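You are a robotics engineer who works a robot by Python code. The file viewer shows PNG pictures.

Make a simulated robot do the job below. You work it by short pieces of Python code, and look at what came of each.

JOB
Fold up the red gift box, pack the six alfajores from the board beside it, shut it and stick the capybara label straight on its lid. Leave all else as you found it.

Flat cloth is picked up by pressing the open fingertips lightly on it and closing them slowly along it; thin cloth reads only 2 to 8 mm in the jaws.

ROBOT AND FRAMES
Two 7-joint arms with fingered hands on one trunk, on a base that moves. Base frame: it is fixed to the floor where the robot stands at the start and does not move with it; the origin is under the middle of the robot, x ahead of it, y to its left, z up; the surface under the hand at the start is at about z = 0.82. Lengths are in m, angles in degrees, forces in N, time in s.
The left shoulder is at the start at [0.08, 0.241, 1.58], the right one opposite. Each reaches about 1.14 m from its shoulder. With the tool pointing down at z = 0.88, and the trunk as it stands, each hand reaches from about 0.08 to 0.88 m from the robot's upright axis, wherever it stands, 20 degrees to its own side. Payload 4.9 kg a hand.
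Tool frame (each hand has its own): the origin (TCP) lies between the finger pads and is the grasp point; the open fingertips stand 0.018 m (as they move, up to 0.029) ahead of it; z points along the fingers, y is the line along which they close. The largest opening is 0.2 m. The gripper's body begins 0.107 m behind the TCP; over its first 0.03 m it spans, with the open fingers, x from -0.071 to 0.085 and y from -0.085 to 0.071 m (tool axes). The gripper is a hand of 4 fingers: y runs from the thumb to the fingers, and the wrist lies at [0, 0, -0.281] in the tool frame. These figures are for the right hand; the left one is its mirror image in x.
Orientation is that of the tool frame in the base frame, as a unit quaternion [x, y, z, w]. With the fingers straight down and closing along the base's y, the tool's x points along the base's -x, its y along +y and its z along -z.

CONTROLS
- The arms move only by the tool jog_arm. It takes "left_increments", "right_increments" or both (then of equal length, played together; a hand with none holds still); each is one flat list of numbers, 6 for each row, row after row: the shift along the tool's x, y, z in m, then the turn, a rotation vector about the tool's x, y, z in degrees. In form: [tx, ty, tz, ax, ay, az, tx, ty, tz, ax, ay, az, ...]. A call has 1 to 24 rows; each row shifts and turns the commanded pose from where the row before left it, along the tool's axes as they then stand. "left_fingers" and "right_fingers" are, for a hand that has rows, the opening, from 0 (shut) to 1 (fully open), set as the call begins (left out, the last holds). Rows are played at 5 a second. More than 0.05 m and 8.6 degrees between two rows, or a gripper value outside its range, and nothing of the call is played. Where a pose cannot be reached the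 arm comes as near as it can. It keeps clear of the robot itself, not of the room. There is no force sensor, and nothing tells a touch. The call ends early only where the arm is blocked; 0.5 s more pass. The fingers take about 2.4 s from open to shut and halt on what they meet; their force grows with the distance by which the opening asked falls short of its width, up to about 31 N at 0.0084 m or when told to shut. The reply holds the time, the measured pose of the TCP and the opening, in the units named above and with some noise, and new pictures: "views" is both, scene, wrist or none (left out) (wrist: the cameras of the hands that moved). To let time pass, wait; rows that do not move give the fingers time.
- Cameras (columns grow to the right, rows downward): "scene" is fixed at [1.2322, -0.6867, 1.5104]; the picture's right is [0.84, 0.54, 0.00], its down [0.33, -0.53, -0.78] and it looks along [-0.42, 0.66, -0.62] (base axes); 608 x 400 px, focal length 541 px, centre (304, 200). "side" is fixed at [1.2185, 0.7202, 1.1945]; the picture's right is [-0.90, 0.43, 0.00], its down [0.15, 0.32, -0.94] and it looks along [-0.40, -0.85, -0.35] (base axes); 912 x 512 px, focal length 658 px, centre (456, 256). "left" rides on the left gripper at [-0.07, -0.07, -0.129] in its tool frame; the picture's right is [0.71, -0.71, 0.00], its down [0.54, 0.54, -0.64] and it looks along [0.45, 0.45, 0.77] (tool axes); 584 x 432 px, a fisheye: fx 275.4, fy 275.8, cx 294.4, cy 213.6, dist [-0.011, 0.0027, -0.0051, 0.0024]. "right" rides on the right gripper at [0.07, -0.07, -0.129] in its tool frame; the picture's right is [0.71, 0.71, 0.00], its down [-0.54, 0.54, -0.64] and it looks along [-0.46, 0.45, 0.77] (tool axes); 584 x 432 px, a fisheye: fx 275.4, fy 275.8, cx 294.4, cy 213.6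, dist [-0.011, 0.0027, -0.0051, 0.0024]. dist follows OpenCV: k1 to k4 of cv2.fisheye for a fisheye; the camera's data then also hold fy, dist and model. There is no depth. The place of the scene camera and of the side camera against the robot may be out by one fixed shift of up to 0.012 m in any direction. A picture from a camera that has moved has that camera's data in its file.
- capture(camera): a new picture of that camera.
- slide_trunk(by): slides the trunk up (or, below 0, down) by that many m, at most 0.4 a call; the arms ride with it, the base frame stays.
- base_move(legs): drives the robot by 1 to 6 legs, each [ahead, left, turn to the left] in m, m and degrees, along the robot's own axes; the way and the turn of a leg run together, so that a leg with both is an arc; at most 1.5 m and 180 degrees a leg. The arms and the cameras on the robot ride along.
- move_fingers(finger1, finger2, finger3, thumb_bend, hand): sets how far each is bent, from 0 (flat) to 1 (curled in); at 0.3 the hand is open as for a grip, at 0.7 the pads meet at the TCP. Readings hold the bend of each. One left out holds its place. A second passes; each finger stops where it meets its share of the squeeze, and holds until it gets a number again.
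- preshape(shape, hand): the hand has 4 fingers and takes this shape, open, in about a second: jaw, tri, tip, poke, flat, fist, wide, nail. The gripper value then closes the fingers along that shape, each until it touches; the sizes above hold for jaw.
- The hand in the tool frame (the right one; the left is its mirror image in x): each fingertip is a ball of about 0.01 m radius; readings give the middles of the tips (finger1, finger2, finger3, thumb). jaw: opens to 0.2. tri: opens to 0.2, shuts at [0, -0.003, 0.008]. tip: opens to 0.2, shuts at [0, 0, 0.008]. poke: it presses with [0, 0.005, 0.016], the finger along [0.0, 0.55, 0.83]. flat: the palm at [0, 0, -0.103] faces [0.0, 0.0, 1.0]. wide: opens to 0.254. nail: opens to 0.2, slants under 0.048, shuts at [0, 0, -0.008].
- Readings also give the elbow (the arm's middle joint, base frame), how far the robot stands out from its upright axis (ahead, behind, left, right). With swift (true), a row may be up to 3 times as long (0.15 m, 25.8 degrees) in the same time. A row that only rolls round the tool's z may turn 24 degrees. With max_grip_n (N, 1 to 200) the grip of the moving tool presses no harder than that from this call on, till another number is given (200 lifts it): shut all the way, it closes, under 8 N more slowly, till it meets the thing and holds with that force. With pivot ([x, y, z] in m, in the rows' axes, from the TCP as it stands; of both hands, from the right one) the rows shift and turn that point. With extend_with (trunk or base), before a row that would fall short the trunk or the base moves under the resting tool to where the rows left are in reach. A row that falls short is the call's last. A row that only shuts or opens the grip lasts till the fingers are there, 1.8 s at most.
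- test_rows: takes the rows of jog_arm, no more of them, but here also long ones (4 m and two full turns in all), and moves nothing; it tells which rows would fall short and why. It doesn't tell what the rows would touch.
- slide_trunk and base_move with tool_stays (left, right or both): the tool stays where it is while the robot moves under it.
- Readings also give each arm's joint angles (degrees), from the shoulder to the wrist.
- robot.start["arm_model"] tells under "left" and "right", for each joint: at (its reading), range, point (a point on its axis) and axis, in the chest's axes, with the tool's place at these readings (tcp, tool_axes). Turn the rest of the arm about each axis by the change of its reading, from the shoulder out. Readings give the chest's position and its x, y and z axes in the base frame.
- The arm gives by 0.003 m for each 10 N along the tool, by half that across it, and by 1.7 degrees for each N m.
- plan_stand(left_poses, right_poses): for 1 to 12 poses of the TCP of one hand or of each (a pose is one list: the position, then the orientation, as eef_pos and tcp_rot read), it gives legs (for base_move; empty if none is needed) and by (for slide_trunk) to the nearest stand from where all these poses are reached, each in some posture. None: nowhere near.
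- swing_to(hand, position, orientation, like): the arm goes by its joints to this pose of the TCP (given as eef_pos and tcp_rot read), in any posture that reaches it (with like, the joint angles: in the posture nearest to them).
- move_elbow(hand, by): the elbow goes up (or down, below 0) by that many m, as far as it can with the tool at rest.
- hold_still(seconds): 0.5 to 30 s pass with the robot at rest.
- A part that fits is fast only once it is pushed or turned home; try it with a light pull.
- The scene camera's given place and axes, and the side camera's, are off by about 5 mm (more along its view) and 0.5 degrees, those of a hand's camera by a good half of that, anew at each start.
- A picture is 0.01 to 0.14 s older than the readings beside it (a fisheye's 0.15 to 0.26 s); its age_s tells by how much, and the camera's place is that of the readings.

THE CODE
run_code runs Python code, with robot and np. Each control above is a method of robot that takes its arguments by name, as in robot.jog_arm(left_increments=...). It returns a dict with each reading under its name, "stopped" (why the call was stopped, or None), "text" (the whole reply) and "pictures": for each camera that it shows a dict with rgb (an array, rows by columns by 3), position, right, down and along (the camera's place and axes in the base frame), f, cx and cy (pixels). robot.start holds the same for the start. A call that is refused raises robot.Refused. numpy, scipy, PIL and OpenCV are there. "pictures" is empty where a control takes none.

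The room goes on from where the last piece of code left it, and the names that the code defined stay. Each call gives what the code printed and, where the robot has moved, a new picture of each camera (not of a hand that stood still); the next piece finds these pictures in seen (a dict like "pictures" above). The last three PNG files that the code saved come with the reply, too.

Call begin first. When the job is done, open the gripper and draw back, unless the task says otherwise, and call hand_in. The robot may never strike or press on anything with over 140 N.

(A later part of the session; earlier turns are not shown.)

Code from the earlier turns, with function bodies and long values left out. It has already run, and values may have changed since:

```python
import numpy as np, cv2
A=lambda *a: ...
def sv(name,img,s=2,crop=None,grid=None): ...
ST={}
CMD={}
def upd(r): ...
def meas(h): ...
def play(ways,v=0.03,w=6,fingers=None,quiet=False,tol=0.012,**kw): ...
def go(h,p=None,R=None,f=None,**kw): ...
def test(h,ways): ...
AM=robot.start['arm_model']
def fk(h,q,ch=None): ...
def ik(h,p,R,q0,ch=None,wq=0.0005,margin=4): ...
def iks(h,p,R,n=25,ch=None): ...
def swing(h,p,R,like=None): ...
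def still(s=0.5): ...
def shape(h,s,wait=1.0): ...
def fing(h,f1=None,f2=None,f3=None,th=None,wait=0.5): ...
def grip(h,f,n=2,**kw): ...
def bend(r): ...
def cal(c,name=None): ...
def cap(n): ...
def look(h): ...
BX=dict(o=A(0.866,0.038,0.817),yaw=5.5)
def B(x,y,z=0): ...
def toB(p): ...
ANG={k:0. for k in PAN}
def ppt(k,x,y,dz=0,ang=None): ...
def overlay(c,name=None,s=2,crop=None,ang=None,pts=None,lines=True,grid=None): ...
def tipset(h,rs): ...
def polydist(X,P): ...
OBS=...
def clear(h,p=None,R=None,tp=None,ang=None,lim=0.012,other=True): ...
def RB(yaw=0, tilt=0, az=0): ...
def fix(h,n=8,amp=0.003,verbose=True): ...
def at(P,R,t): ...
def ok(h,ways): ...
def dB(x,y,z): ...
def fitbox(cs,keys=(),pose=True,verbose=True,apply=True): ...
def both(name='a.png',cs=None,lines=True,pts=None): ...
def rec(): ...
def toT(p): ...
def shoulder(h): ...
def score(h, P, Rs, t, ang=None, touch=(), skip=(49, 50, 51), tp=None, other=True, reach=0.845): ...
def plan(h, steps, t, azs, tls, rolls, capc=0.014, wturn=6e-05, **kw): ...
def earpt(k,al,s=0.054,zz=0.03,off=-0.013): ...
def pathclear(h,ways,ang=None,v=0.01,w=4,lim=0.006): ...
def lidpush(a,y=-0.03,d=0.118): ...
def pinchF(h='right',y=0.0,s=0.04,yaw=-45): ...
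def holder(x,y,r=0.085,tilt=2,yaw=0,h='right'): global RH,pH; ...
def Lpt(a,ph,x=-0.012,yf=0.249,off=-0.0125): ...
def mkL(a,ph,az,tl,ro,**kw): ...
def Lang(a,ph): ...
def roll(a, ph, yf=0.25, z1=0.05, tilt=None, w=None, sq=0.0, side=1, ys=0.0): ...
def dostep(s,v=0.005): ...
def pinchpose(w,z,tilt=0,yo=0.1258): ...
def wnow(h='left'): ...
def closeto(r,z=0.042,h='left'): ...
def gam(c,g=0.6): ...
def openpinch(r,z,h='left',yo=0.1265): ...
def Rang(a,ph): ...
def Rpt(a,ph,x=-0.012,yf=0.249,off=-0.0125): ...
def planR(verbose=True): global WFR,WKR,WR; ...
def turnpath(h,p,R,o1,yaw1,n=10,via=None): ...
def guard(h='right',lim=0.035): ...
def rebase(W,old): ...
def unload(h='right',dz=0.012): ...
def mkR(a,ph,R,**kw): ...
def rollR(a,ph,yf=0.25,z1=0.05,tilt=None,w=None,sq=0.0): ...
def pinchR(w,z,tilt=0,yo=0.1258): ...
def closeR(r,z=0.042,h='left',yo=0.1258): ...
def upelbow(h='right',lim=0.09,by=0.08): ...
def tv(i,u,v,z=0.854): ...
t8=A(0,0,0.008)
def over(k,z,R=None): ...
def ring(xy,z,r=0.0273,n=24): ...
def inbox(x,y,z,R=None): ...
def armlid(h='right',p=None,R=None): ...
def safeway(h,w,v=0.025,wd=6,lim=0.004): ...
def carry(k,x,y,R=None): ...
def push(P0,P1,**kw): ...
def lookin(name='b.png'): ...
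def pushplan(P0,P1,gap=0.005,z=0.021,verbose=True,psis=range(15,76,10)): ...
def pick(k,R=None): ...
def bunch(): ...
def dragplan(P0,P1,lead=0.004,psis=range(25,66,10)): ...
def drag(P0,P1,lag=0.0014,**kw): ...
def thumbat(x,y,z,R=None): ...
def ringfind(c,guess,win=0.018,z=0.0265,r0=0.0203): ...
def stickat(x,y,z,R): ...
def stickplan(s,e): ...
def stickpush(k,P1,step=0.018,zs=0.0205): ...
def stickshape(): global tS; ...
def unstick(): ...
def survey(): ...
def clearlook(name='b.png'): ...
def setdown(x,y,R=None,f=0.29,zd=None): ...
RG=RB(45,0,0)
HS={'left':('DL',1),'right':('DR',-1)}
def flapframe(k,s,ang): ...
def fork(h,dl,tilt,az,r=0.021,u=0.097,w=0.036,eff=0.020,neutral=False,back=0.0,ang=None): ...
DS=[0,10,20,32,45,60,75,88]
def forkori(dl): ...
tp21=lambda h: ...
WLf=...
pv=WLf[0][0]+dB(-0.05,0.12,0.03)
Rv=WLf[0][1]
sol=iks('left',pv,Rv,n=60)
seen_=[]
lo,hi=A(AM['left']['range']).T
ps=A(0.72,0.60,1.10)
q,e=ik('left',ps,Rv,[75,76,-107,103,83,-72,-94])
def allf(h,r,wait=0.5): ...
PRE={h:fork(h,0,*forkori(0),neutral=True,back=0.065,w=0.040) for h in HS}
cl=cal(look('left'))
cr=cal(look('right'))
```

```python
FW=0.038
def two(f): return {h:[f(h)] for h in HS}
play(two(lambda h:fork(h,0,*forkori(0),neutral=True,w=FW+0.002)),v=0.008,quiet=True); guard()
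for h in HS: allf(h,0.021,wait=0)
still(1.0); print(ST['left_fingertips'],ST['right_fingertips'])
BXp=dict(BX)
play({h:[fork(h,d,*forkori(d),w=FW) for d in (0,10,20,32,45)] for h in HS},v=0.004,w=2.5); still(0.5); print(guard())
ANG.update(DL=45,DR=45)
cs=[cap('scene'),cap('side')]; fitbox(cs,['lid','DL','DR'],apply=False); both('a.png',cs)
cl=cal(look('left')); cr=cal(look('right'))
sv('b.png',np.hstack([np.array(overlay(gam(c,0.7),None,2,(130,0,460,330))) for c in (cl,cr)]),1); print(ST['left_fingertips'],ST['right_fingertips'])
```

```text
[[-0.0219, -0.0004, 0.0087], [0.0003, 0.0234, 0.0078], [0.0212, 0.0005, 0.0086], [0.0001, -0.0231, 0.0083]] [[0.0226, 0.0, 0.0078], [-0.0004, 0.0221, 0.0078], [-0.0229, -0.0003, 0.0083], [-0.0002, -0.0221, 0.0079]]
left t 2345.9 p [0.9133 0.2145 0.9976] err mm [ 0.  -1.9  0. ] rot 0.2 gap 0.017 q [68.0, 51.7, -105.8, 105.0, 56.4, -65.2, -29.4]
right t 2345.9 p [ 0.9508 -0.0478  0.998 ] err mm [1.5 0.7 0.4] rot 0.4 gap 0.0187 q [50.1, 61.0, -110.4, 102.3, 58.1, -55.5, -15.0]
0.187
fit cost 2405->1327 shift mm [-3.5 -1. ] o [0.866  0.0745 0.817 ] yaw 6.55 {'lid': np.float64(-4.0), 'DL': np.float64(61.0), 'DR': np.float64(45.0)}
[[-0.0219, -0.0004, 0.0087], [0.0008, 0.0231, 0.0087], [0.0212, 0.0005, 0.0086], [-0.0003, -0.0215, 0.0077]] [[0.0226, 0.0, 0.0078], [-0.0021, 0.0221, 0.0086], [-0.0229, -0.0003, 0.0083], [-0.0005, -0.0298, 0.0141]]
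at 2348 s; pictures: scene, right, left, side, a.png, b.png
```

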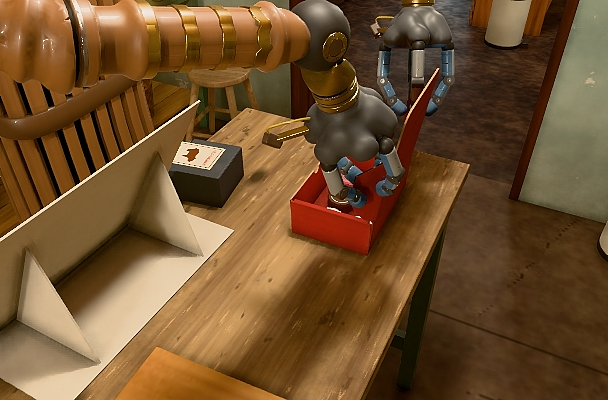

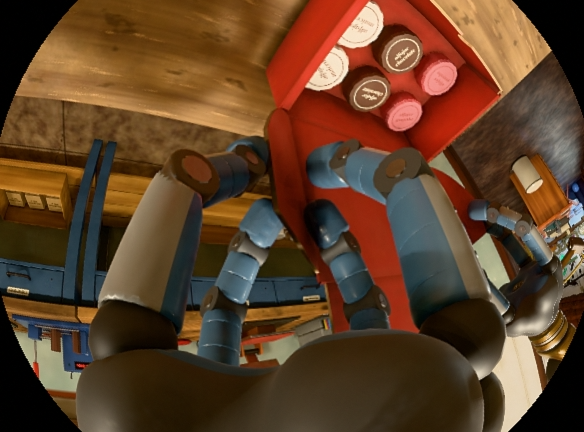

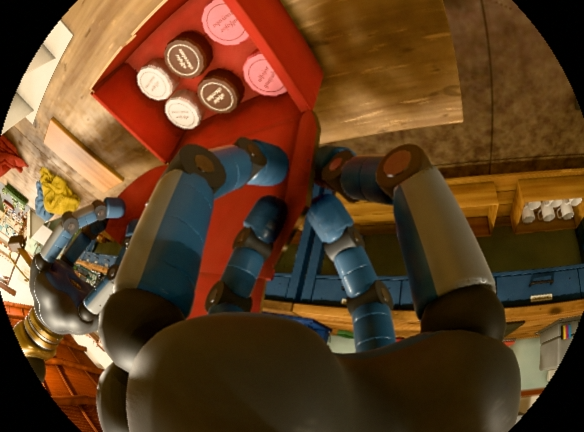

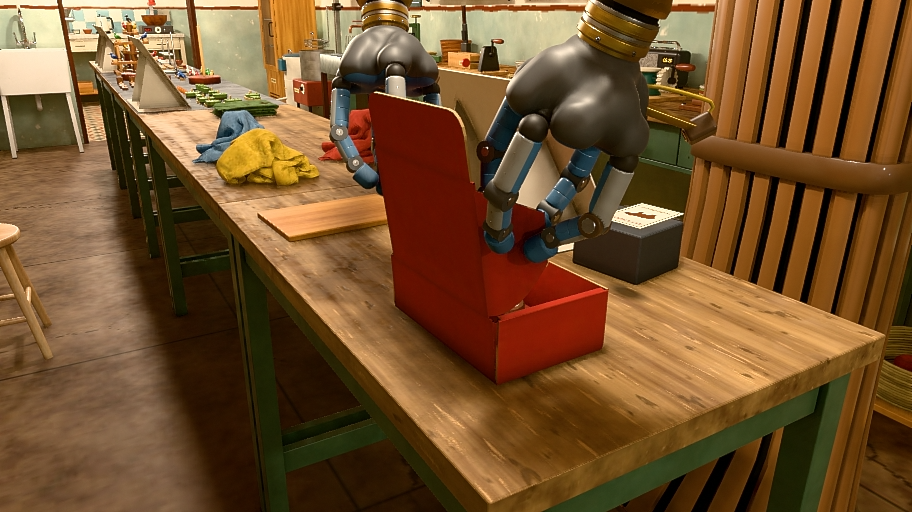

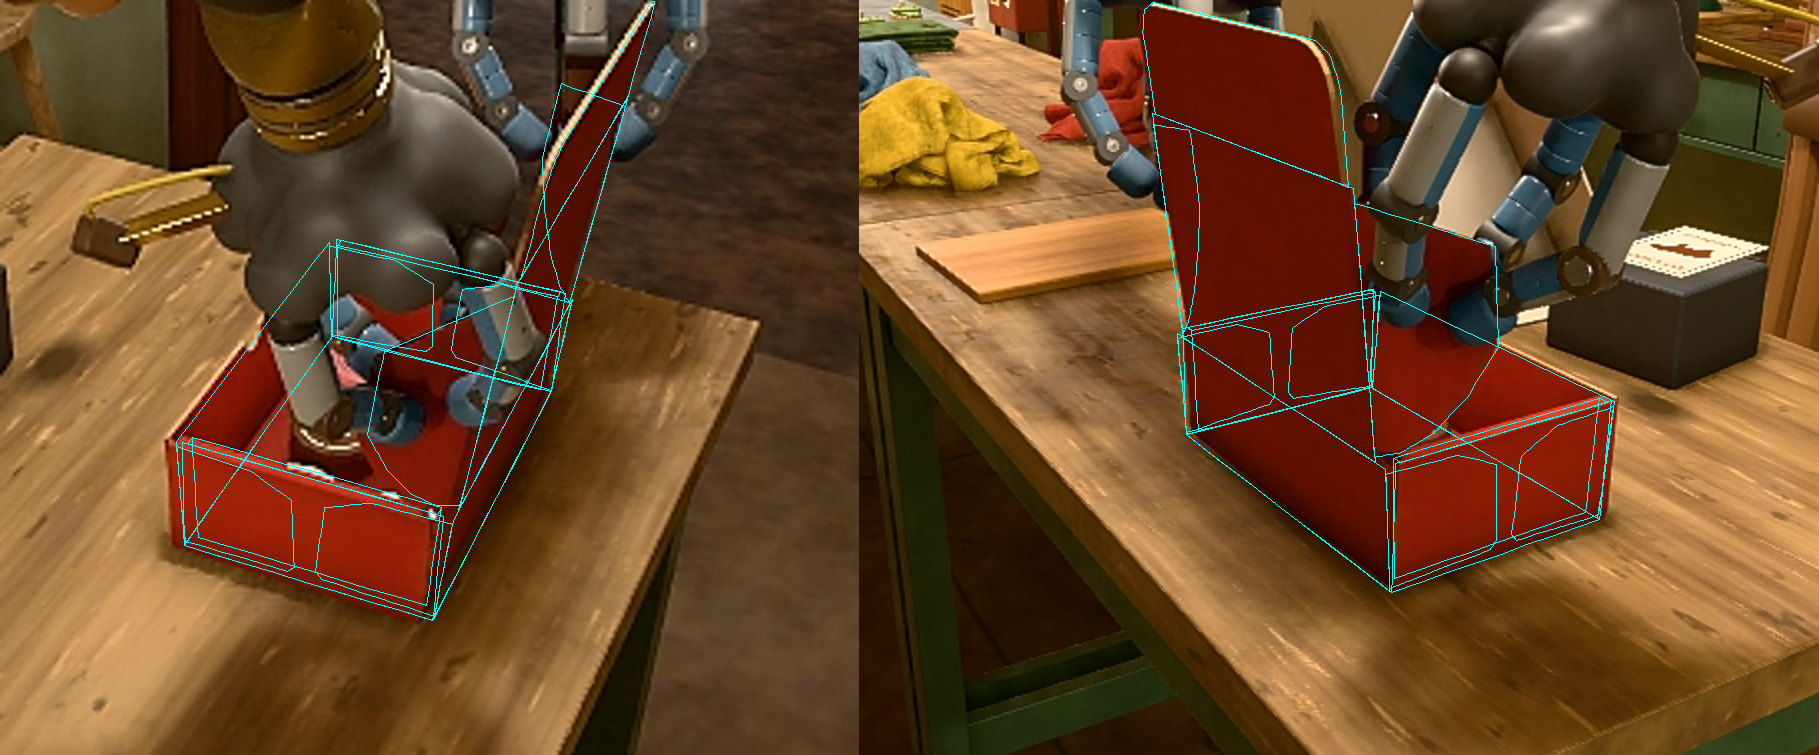

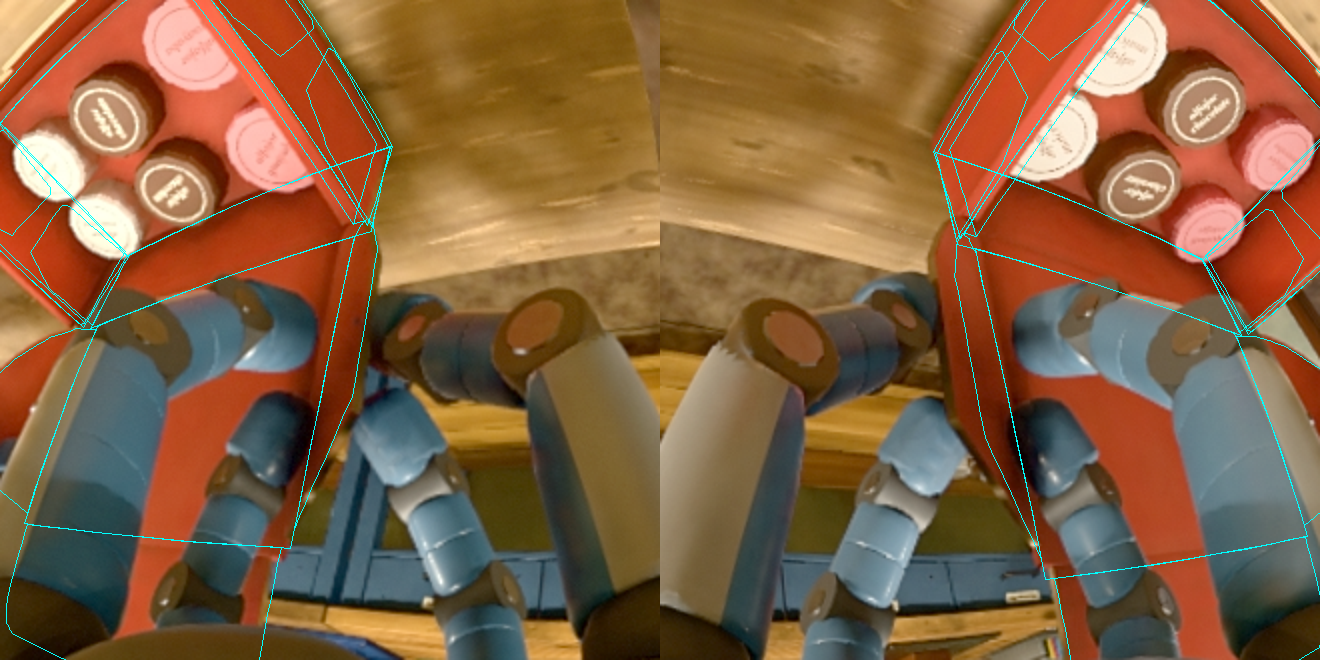

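```python
ANG.update(DL=42,DR=38); fitbox(cs,['lid'])
ANG.update(DL=60,DR=60)
play({h:[fork(h,d,*forkori(d),w=FW) for d in (58,70)] for h in HS},v=0.003,w=2.0,quiet=True); still(0.5); print(guard())
ANG.update(DL=66,DR=62); cs=[cap('scene'),cap('side')]; fitbox(cs,['lid'])
play({h:[fork(h,d,*forkori(d),w=FW) for d in (80,90)] for h in HS},v=0.003,w=2.0); still(0.5); print(guard())
ANG.update(DL=86,DR=82); cs=[cap('scene'),cap('side')]; fitbox(cs,['lid']); both('a.png',cs)
cl=cal(look('left')); cr=cal(look('right'))
sv('b.png',np.hstack([np.array(overlay(gam(c,0.7),None,2,(130,0,460,330))) for c in (cl,cr)]),1); print(ST['left_fingertips'],ST['right_fingertips'])
```

```text
fit cost 2420->1351 shift mm [-3.5 -1. ] o [0.866  0.0745 0.817 ] yaw 6.55 {'lid': np.float64(-4.0)}
0.119
fit cost 1980->1875 shift mm [1. 0.] o [0.867  0.0745 0.817 ] yaw 5.50 {'lid': np.float64(-3.0)}
left t 2355.0 p [0.9059 0.1841 0.998 ] err mm [-0.3 -0.3 -0.4] rot 0.2 gap 0.0161 q [86.0, 33.1, -116.5, 116.2, 19.2, -66.0, 8.2]
right t 2355.0 p [ 0.9259 -0.0252  0.9976] err mm [-0.5  0.7 -0.8] rot 0.2 gap 0.0239 q [62.6, 38.6, -113.8, 113.7, 12.8, -68.2, 31.2]
0.077
fit cost 3535->3010 shift mm [2.  1.5] o [0.869 0.076 0.817] yaw 4.30 {'lid': np.float64(-1.0)}
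[[-0.0219, -0.0004, 0.0087], [0.002, 0.0249, 0.0101], [0.0212, 0.0005, 0.0086], [-0.0003, -0.0215, 0.0077]] [[0.0226, 0.0, 0.0078], [-0.0042, 0.0213, 0.0077], [-0.0229, -0.0003, 0.0083], [-0.0004, -0.0311, 0.0144]]
at 2356 s; pictures: scene, right, left, side, a.png, b.png
```

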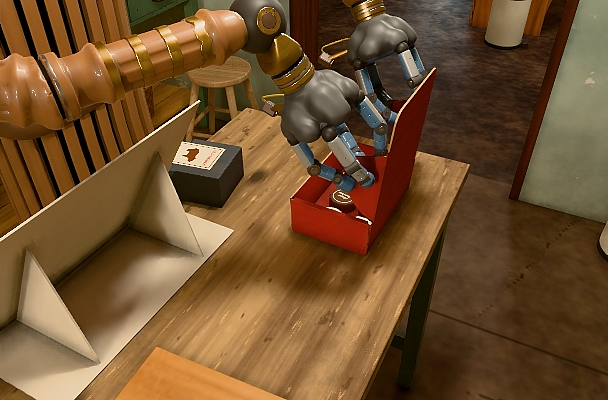

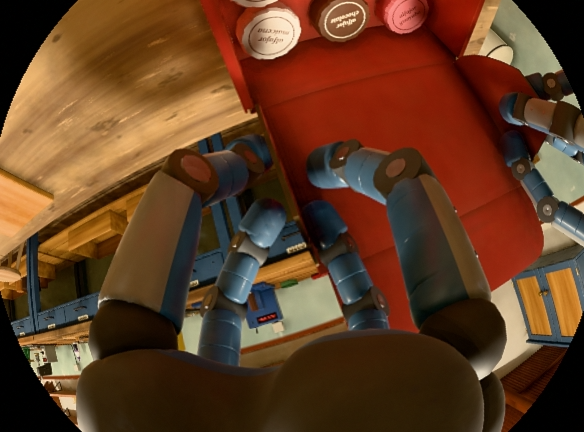

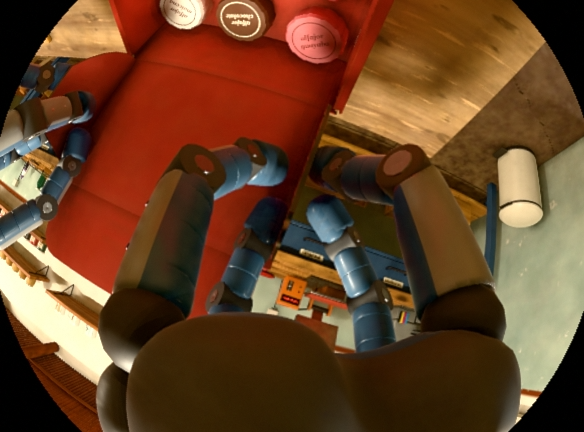

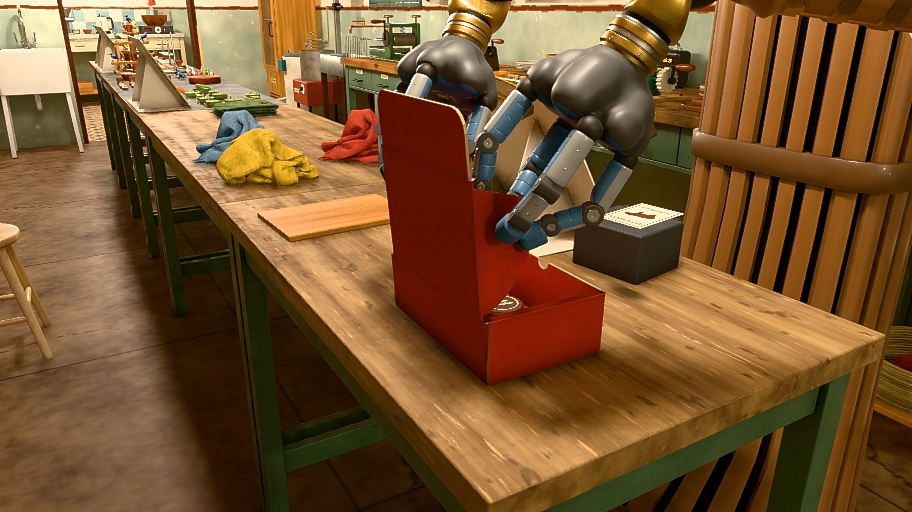

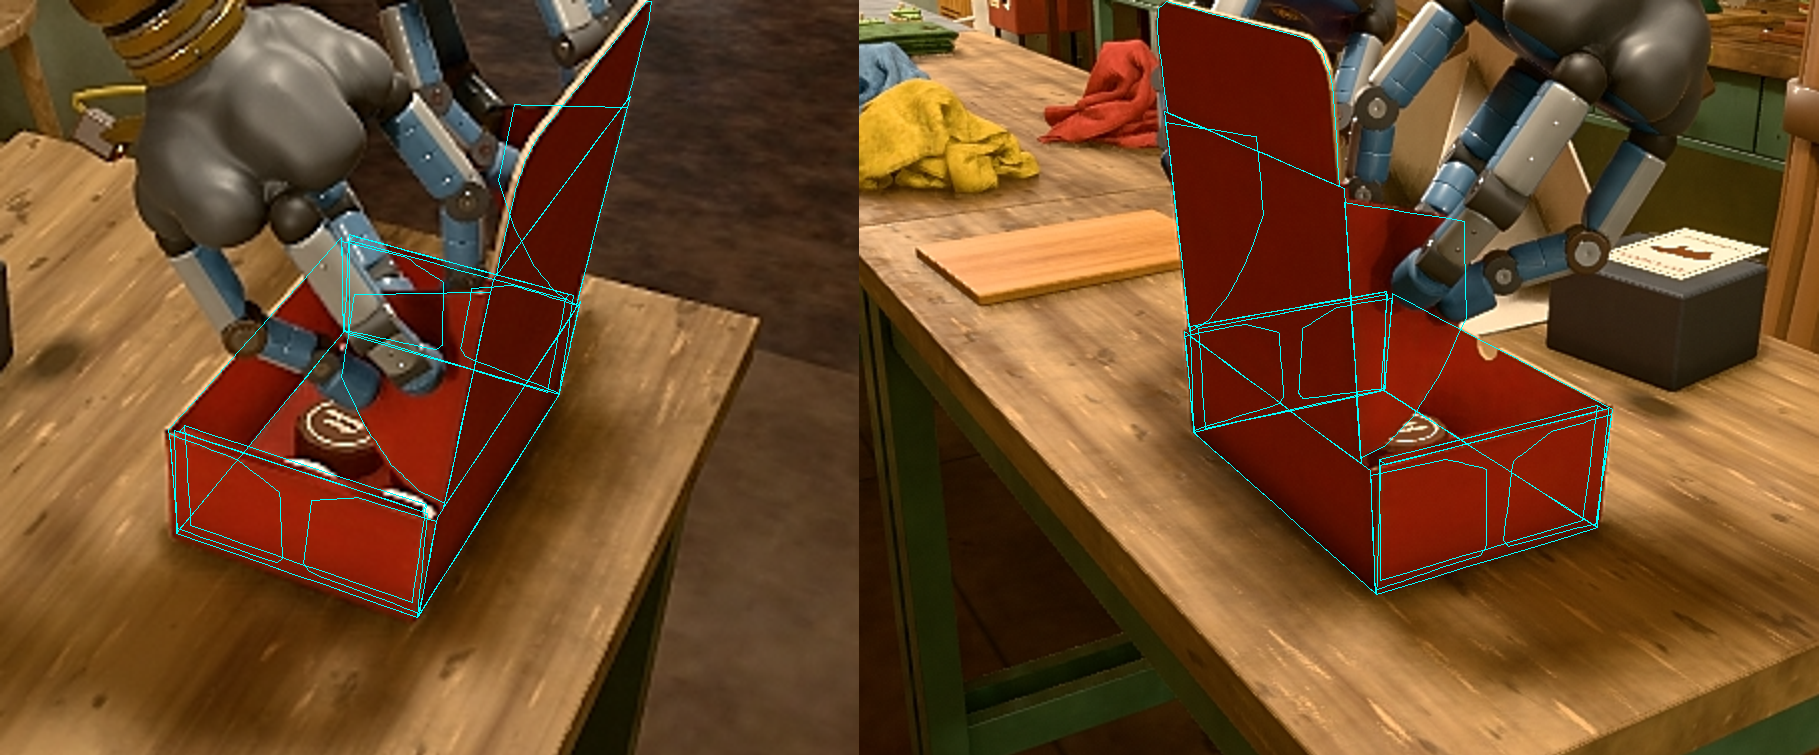

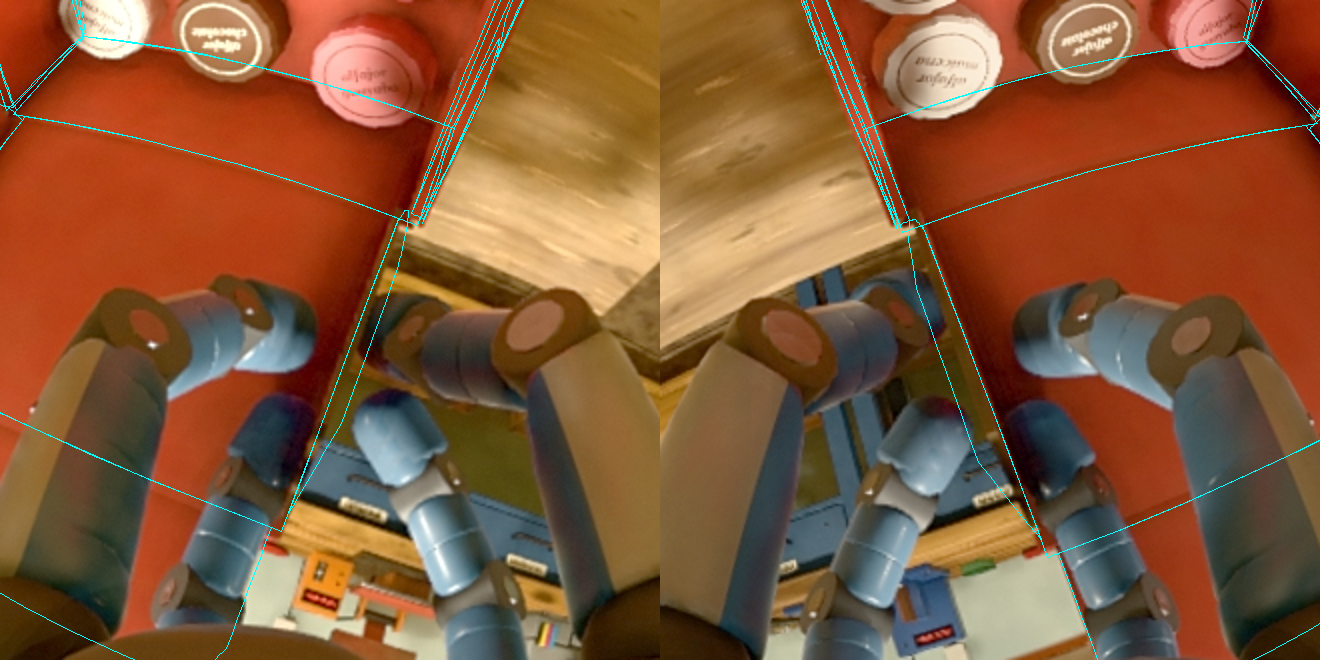

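```python
play({h:[fork(h,d,*forkori(d),w=FW) for d in (80,68)]+[fork(h,66,*forkori(60),w=FW,neutral=True)] for h in HS},v=0.003,w=2.5,quiet=True)
for h in HS: allf(h,0.03,wait=0)
still(1.0); ANG.update(DL=66,DR=66); print(clear('left',lim=0.008),clear('right',lim=0.008))
play({h:[fork(h,66,*forkori(60),w=FW+0.003,neutral=True,back=0.03),fork(h,66,*forkori(60),w=FW+0.006,neutral=True,back=0.075)] for h in HS},v=0.008,quiet=True); still(0.5); print(guard())
cs=[cap('scene'),cap('side')]; fitbox(cs,['lid','DL']); both('a.png',cs)
cl=cal(look('left')); cr=cal(look('right'))
sv('b.png',np.hstack([np.array(overlay(gam(c,0.7),None,2,(130,0,460,330))) for c in (cl,cr)]),1)
```

```text
{'DL': (7.4, 12)} {}
0.193
fit cost 3565->3140 shift mm [ 0.  -0.5] o [0.869  0.0755 0.817 ] yaw 4.15 {'lid': np.float64(-2.0), 'DL': np.float64(64.5)}
at 2368 s; pictures: scene, right, left, side, a.png, b.png
```

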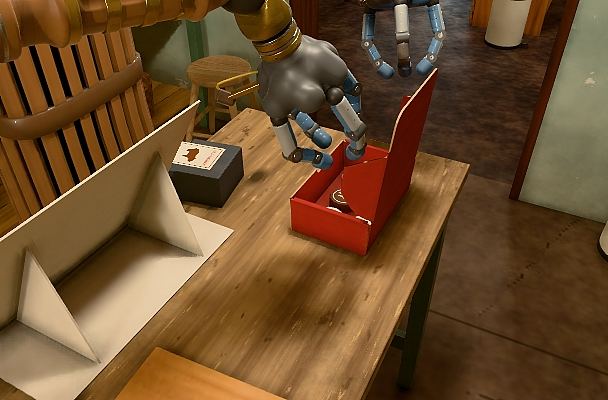

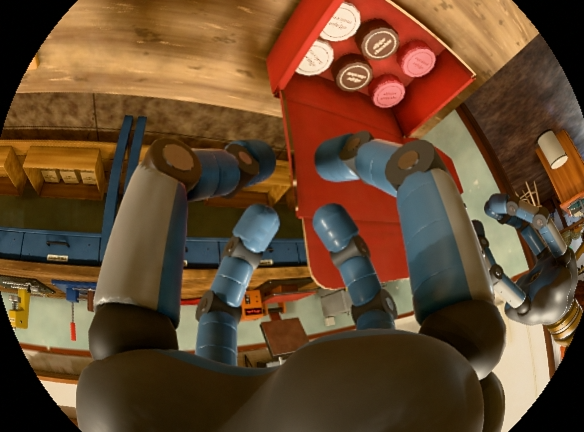

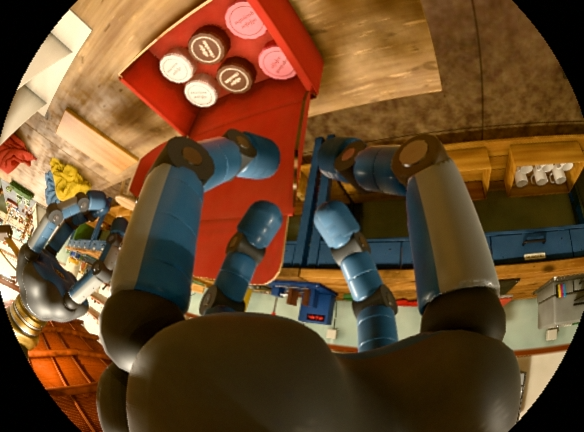

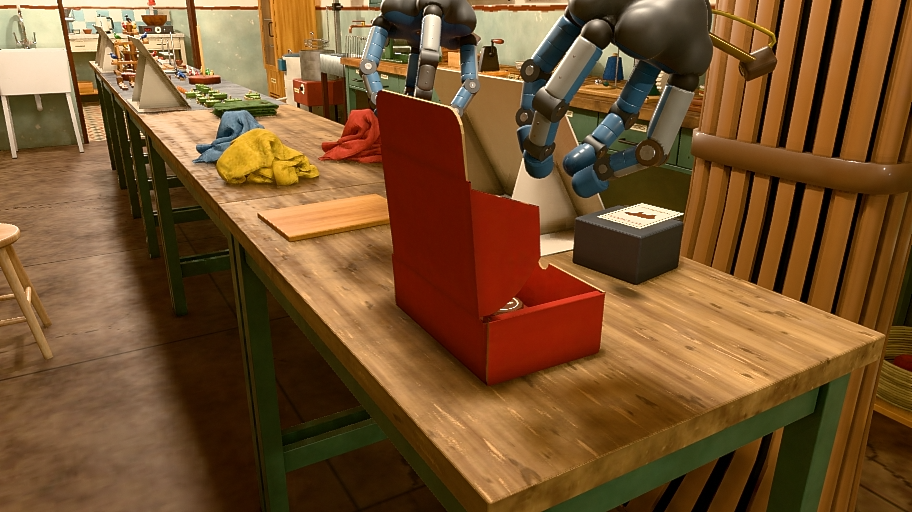

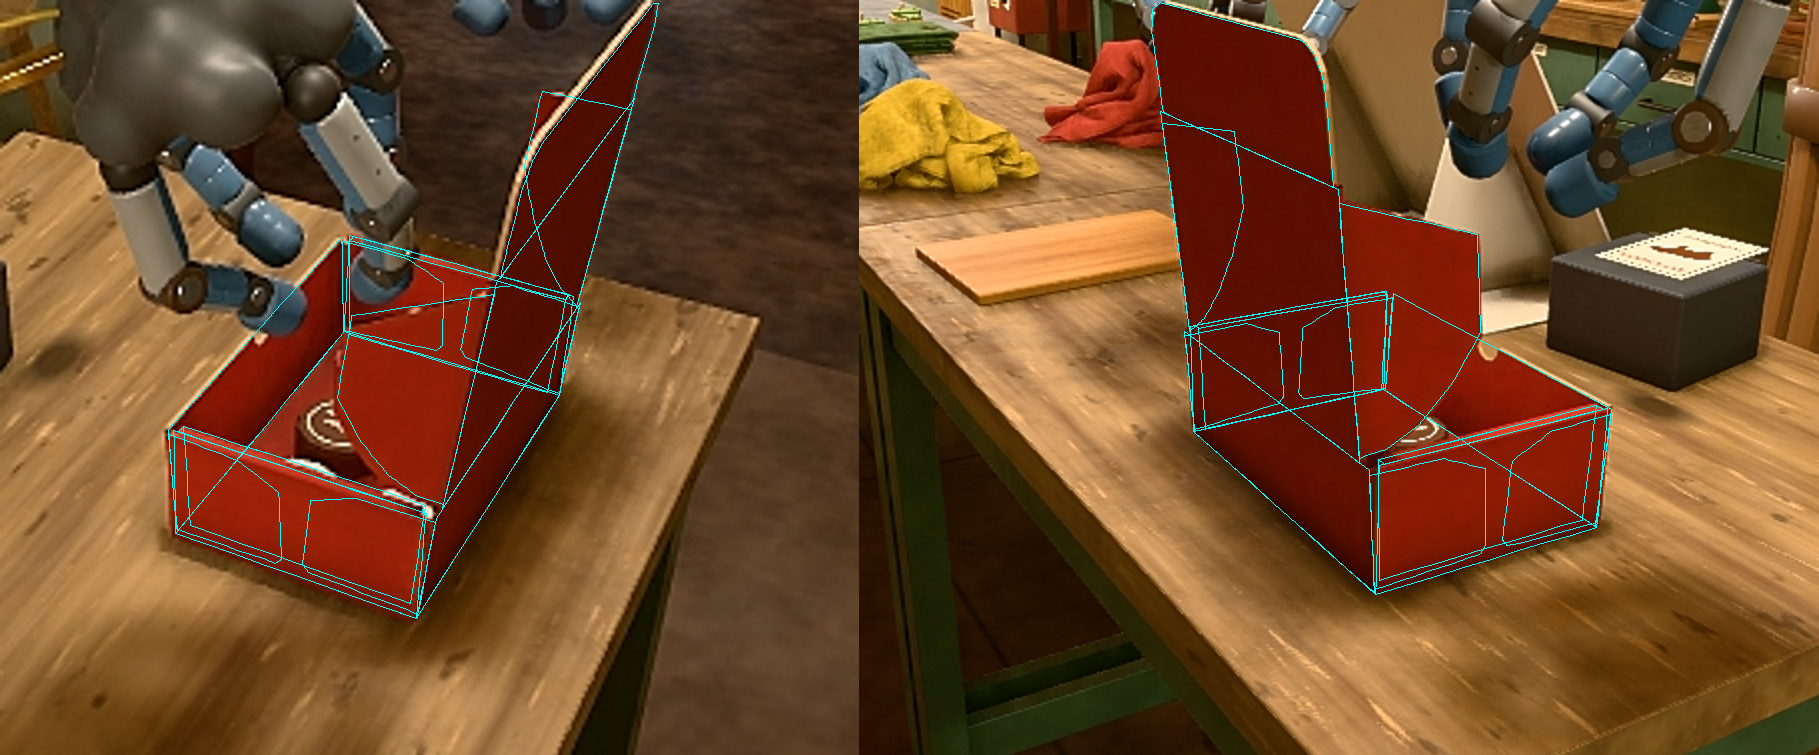

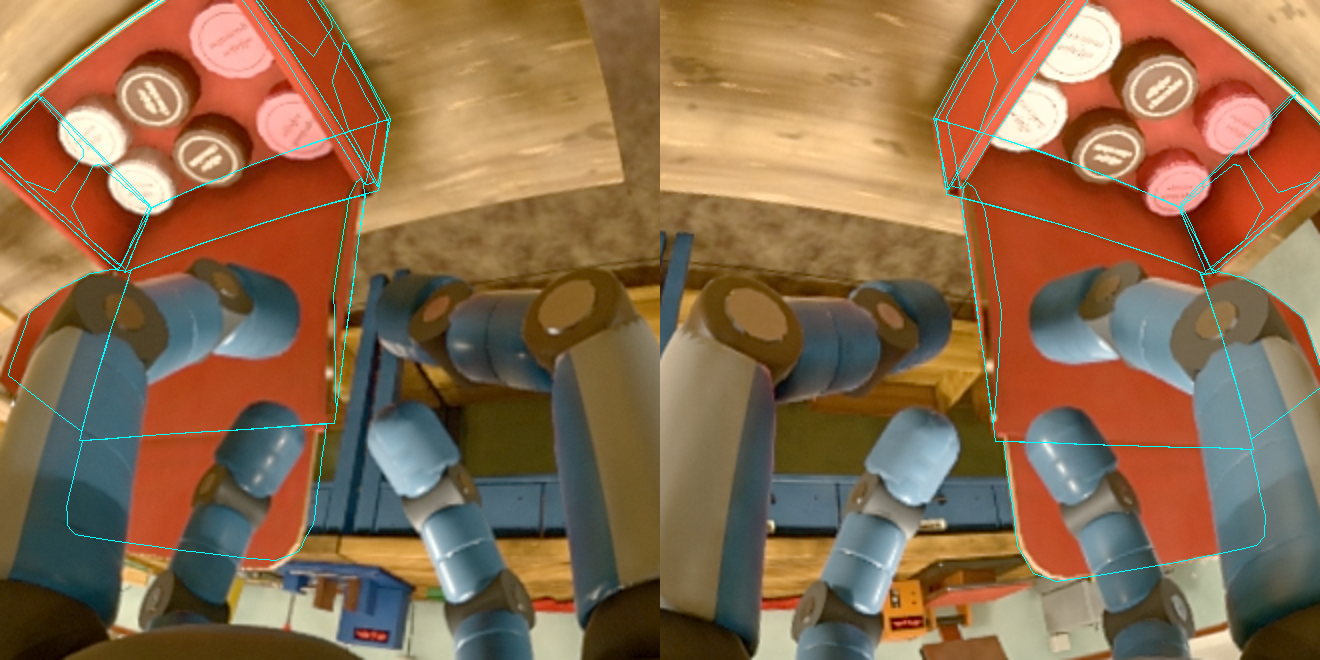

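```python
ANG.update(DR=61.5)
safeway('right',[(CMD['right'][0]+dB(0,-0.10,0.02),CMD['right'][1])])
def tuckpose(tau,lead=0,w=0.040,y=0.01,back=0.0,psi=135,ang=None):
    an=dict(ang or {},T=tau); a=dict(ANG,**an); tl=a['K']+a['lid']+tau-90+lead
    R=RB(psi,tl,180); return at(ppt('T',0.292+w,y,0,ang=an),R,A(0,0,0.008+back)),R
TQ=[(0,8),(0,16),(8,18),(20,18),(35,16),(50,12),(65,8),(80,3),(92,0),(101,-3)]
WT=[tuckpose(0,0,back=0.06),tuckpose(0,0)]+[tuckpose(*a) for a in TQ]
q=A(ST['left_joint angles'])
for (p,R),a in zip(WT,[(0,0),(0,0)]+TQ):
    q,e=ik('left',p,R,q); _,_,pts=fk('left',q); X=np.r_[np.linspace(pts[1],pts[3],10),np.linspace(pts[3],pts[5],12)]
    print(a,q.round(0),round(e,4),pts[3].round(2),clear('left',p,R,tp=tipset('left',[0.013]*4),ang={'T':a[0]},lim=0.015),{k:round(float((polydist(X,OBS[k])-0.065).min()),3) for k in('card','block')})
via=[(B(0.06,0.15,0.33),RB(160,10,150))]
print(pathclear('left',via+WT[:2],lim=0.01)); test('left',via+WT)
```

```text
(0, 0) [ 28.  74. -95.  89.  79. -88. -74.] 0.0 [0.74 0.42 1.47] {} {'card': 0.45, 'block': 0.577}
(0, 0) [ 28.  70. -98.  87.  76. -84. -75.] 0.0 [0.74 0.41 1.44] {'T': (-2.3, 38)} {'card': 0.409, 'block': 0.532}
(0, 8) [  31.   70. -100.   94.   68.  -81.  -70.] 0.0 [0.73 0.43 1.44] {'T': (-2.4, 38)} {'card': 0.382, 'block': 0.516}
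(0, 16) [  33.   70. -103.  101.   58.  -79.  -64.] 0.0 [0.71 0.44 1.43] {'T': (-2.7, 38)} {'card': 0.353, 'block': 0.493}
(8, 18) [  36.   69. -106.  109.   45.  -78.  -56.] 0.0 [0.7  0.46 1.42] {'T': (-3.2, 48)} {'card': 0.312, 'block': 0.454}
(20, 18) [  39.   66. -112.  115.   27.  -79.  -48.] 0.0 [0.68 0.47 1.4 ] {'T': (-3.2, 35)} {'card': 0.261, 'block': 0.401}
(35, 16) [  41.   63. -120.  119.    6.  -81.  -40.] 0.0 [0.66 0.47 1.37] {'T': (-2.7, 25)} {'card': 0.207, 'block': 0.337}
(50, 12) [  41.   60. -127.  118.  -11.  -83.  -33.] 0.0 [0.65 0.47 1.35] {'T': (-2.5, 25)} {'card': 0.165, 'block': 0.278}
(65, 8) [  40.   58. -134.  114.  -27.  -87.  -26.] 0.0 [0.64 0.45 1.33] {'T': (-2.4, 38)} {'card': 0.132, 'block': 0.215}
(80, 3) [  38.   55. -138.  108.  -39.  -91.  -20.] 0.0 [0.63 0.43 1.31] {'T': (-2.3, 38)} {'card': 0.117, 'block': 0.155}
(92, 0) [  36.   52. -141.  100.  -48.  -94.  -15.] 0.0 [0.63 0.41 1.29] {'T': (-2.3, 38)} {'card': 0.116, 'block': 0.102}
(101, -3) [  34.   49. -142.   94.  -54.  -97.  -12.] 0.0 [0.63 0.4  1.28] {'T': (-2.3, 25)} {'card': 0.117, 'block': 0.066}
{'T': (8.9, 30, 32)}
every row is in reach
left fingertips at the last pose, as now bent (base frame): [[0.922, 0.11, 1.011], [0.925, 0.069, 1.011], [0.923, 0.069, 1.052], [0.92, 0.11, 1.052]]
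at 2370 s; pictures: scene, right, side
```

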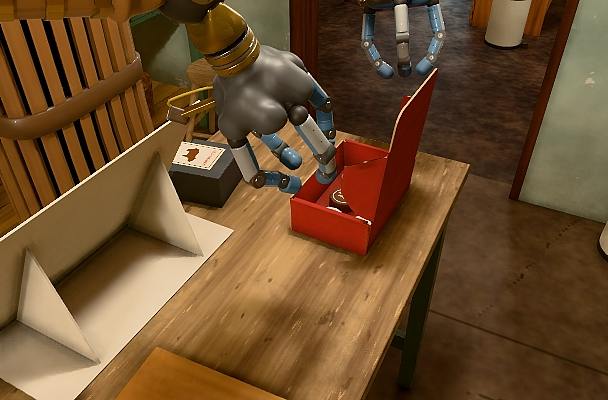

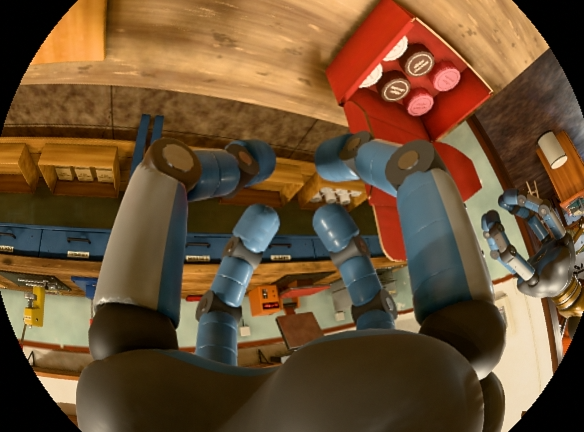

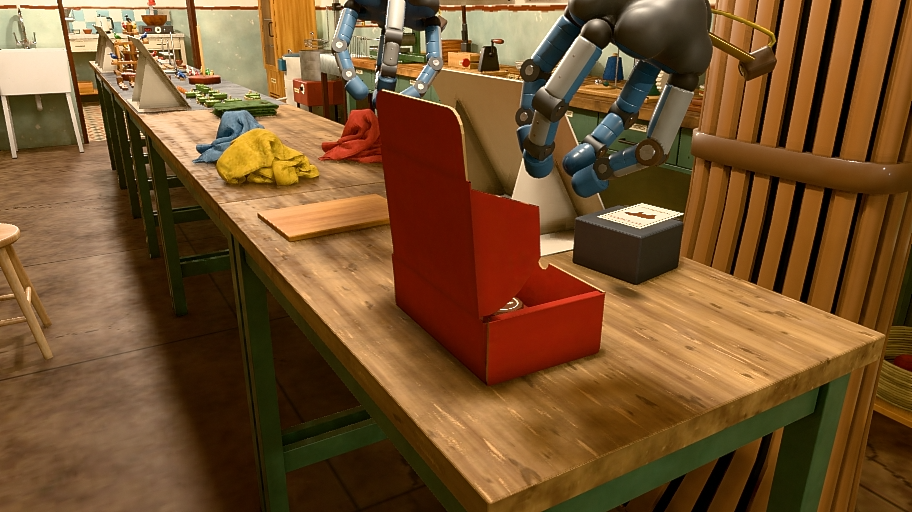

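```python
safeway('left',via,v=0.02); shape('left','jaw',wait=0); grip('left',0.24,n=3,max_grip_n=200); still(0.7)
safeway('left',WT[:1],v=0.015); fix('left',n=6,amp=0.002)
go('left',*WT[1],v=0.01,quiet=True); c0=cal(look('left'))
grip('left',0,n=3); still(1.0); print(ST['left_finger_gap'],ST['left_fingertips'])
play({'left':WT[2:7]},v=0.004,w=2.5); still(0.5); print(ST['left_finger_gap'],ST['left_fingertips'])
ANG['T']=35; cs=[cap('scene'),cap('side')]; fitbox(cs,['lid','T'],apply=False); both('a.png',cs)
cl=cal(look('left')); sv('b.png',np.hstack([np.array(overlay(gam(c0,0.7),None,2,(130,0,460,330),ang={'T':0})),np.array(overlay(gam(cl,0.7),None,2,(130,0,460,330)))]),1)
```

```text
fix left [-1.   0.5 -0.7] [-0.12  0.08 -0.04] sd [0.9 0.3 0.9] [0.12 0.13 0.14]
0.0041 [[-0.0108, 0.0015, 0.0081], [-0.0013, 0.0122, 0.0066], [0.0097, -0.0004, 0.0063], [0.0006, -0.0101, 0.0068]]
left t 2397.9 p [0.938  0.0894 1.0771] err mm [ 0.2 -1.1  1.4] rot 0.6 gap 0.0037 q [38.0, 67.9, -122.1, 120.0, 8.8, -81.4, -34.3]
0.0037 [[-0.0104, 0.0009, 0.0084], [-0.0009, 0.011, 0.0063], [0.0098, 0.0004, 0.0066], [0.0005, -0.0104, 0.0081]]
fit cost 20765->3374 shift mm [48.   2.5] o [0.917 0.078 0.817] yaw 3.85 {'lid': np.float64(15.0), 'T': np.float64(20.5)}
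at 2399 s; pictures: scene, left, side, a.png, b.png
```

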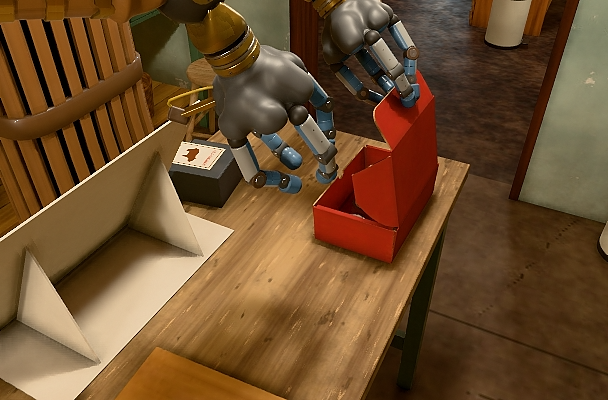

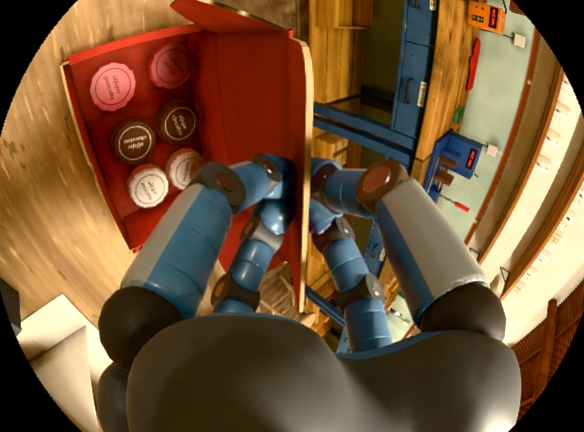

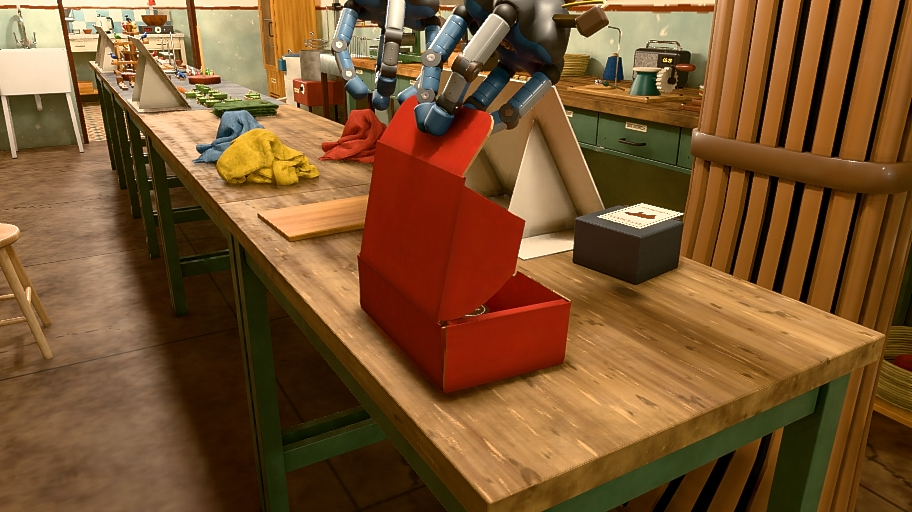

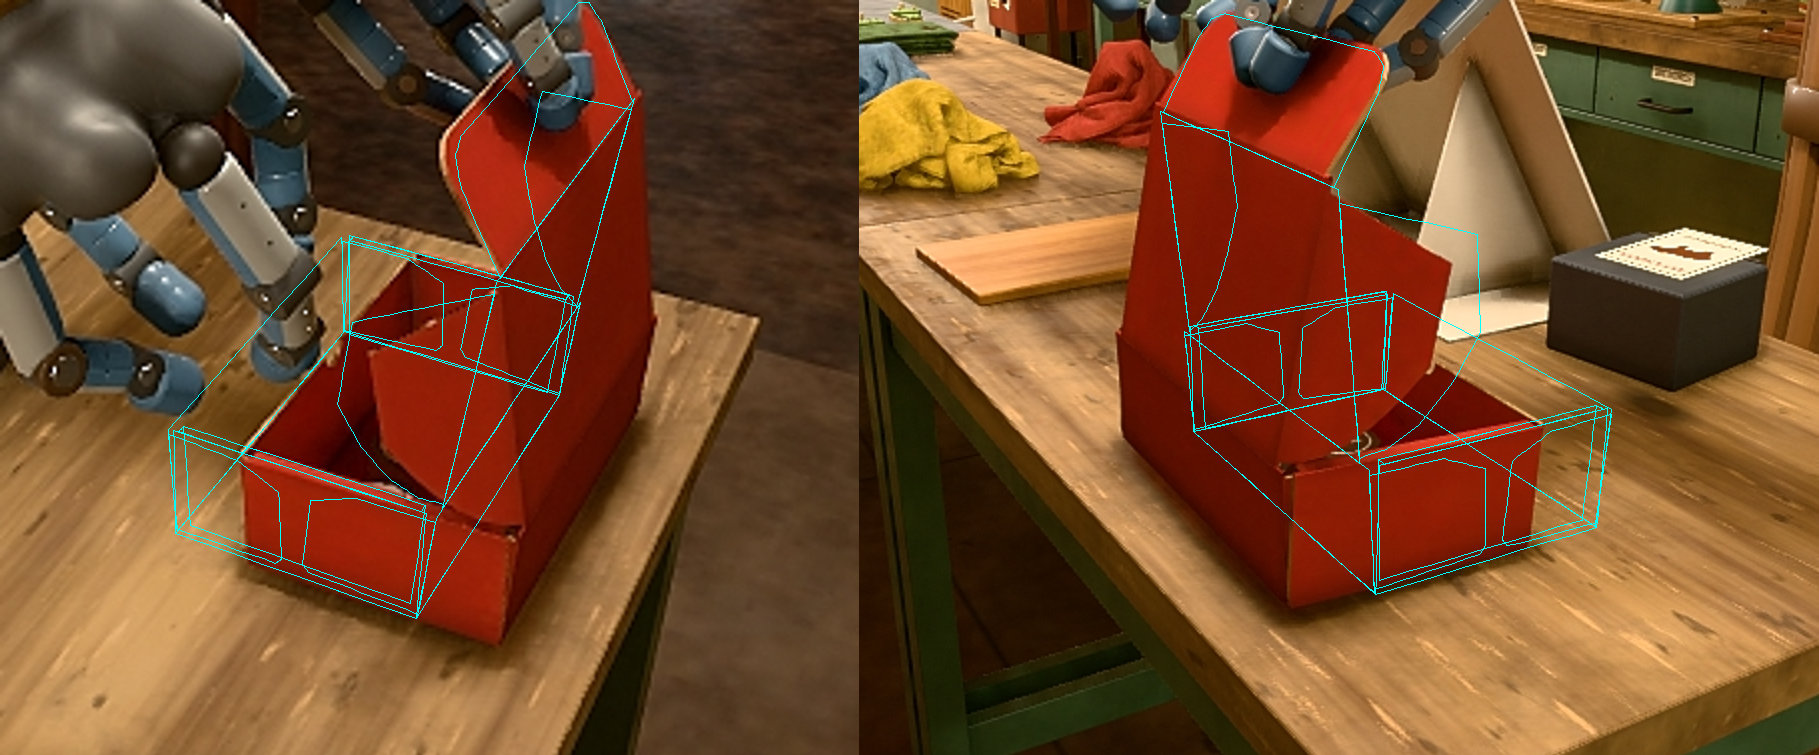

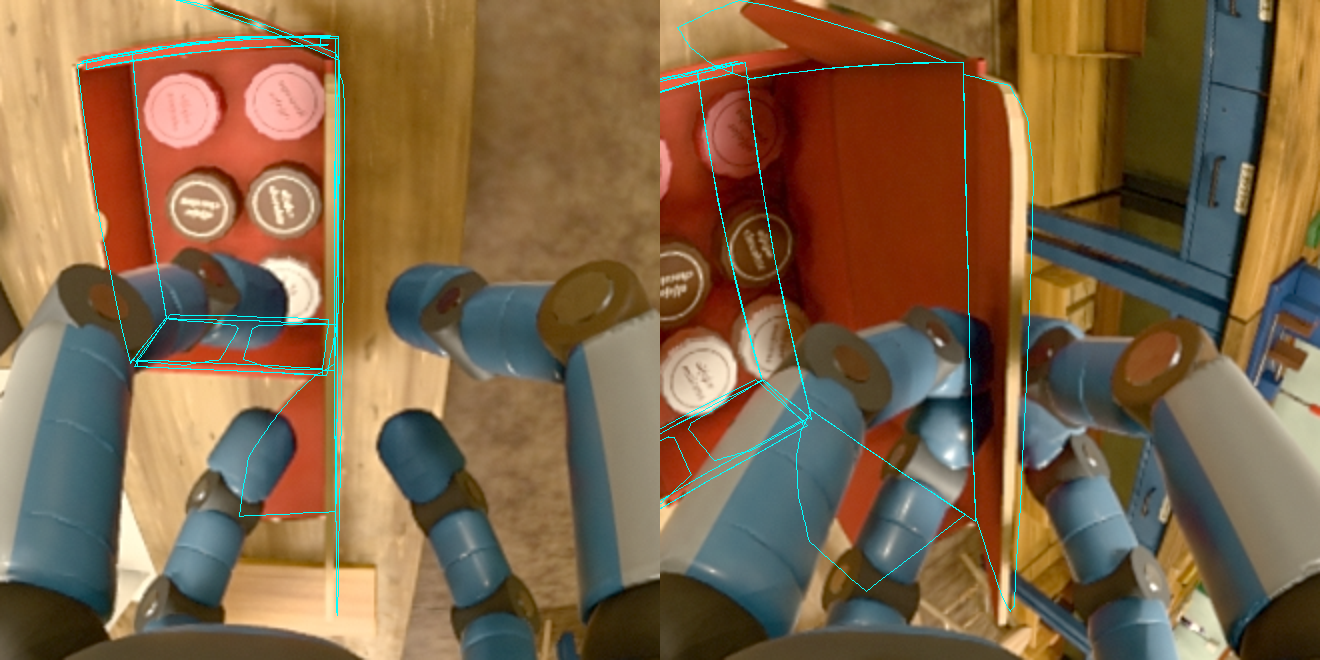

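```python
BX['o']=A(0.917,0.078,0.817); BX['yaw']=3.85; ANG.update(lid=15,T=22)
cs=[cap('scene'),cap('side')]; fitbox(cs,['K','lid','T']); both('a.png',cs)
cl=cal(look('left')); cr=cal(look('right')); sv('b.png',np.hstack([np.array(overlay(gam(c,0.7),None,1.6)) for c in (cl,cr)]),1)
p,R=meas('left'); print(toB(p+R@t8),toB(ppt('T',0.292+0.04,0.01)),toT(B(0.0745,0.1145,0)),toT(B(0.0745,-0.1145,0)))
```

```text
fit cost 3783->3684 shift mm [ 0. -1.] o [0.917 0.077 0.817] yaw 4.00 {'K': np.float64(88.0), 'lid': np.float64(12.0), 'T': np.float64(21.5)}
[0.0278 0.0105 0.2544] [0.031  0.01   0.2509] [0.1265 0.1465 0.    ] [ 0.1205 -0.0824  0.    ]
at 2400 s; pictures: scene, side, a.png, b.png
```

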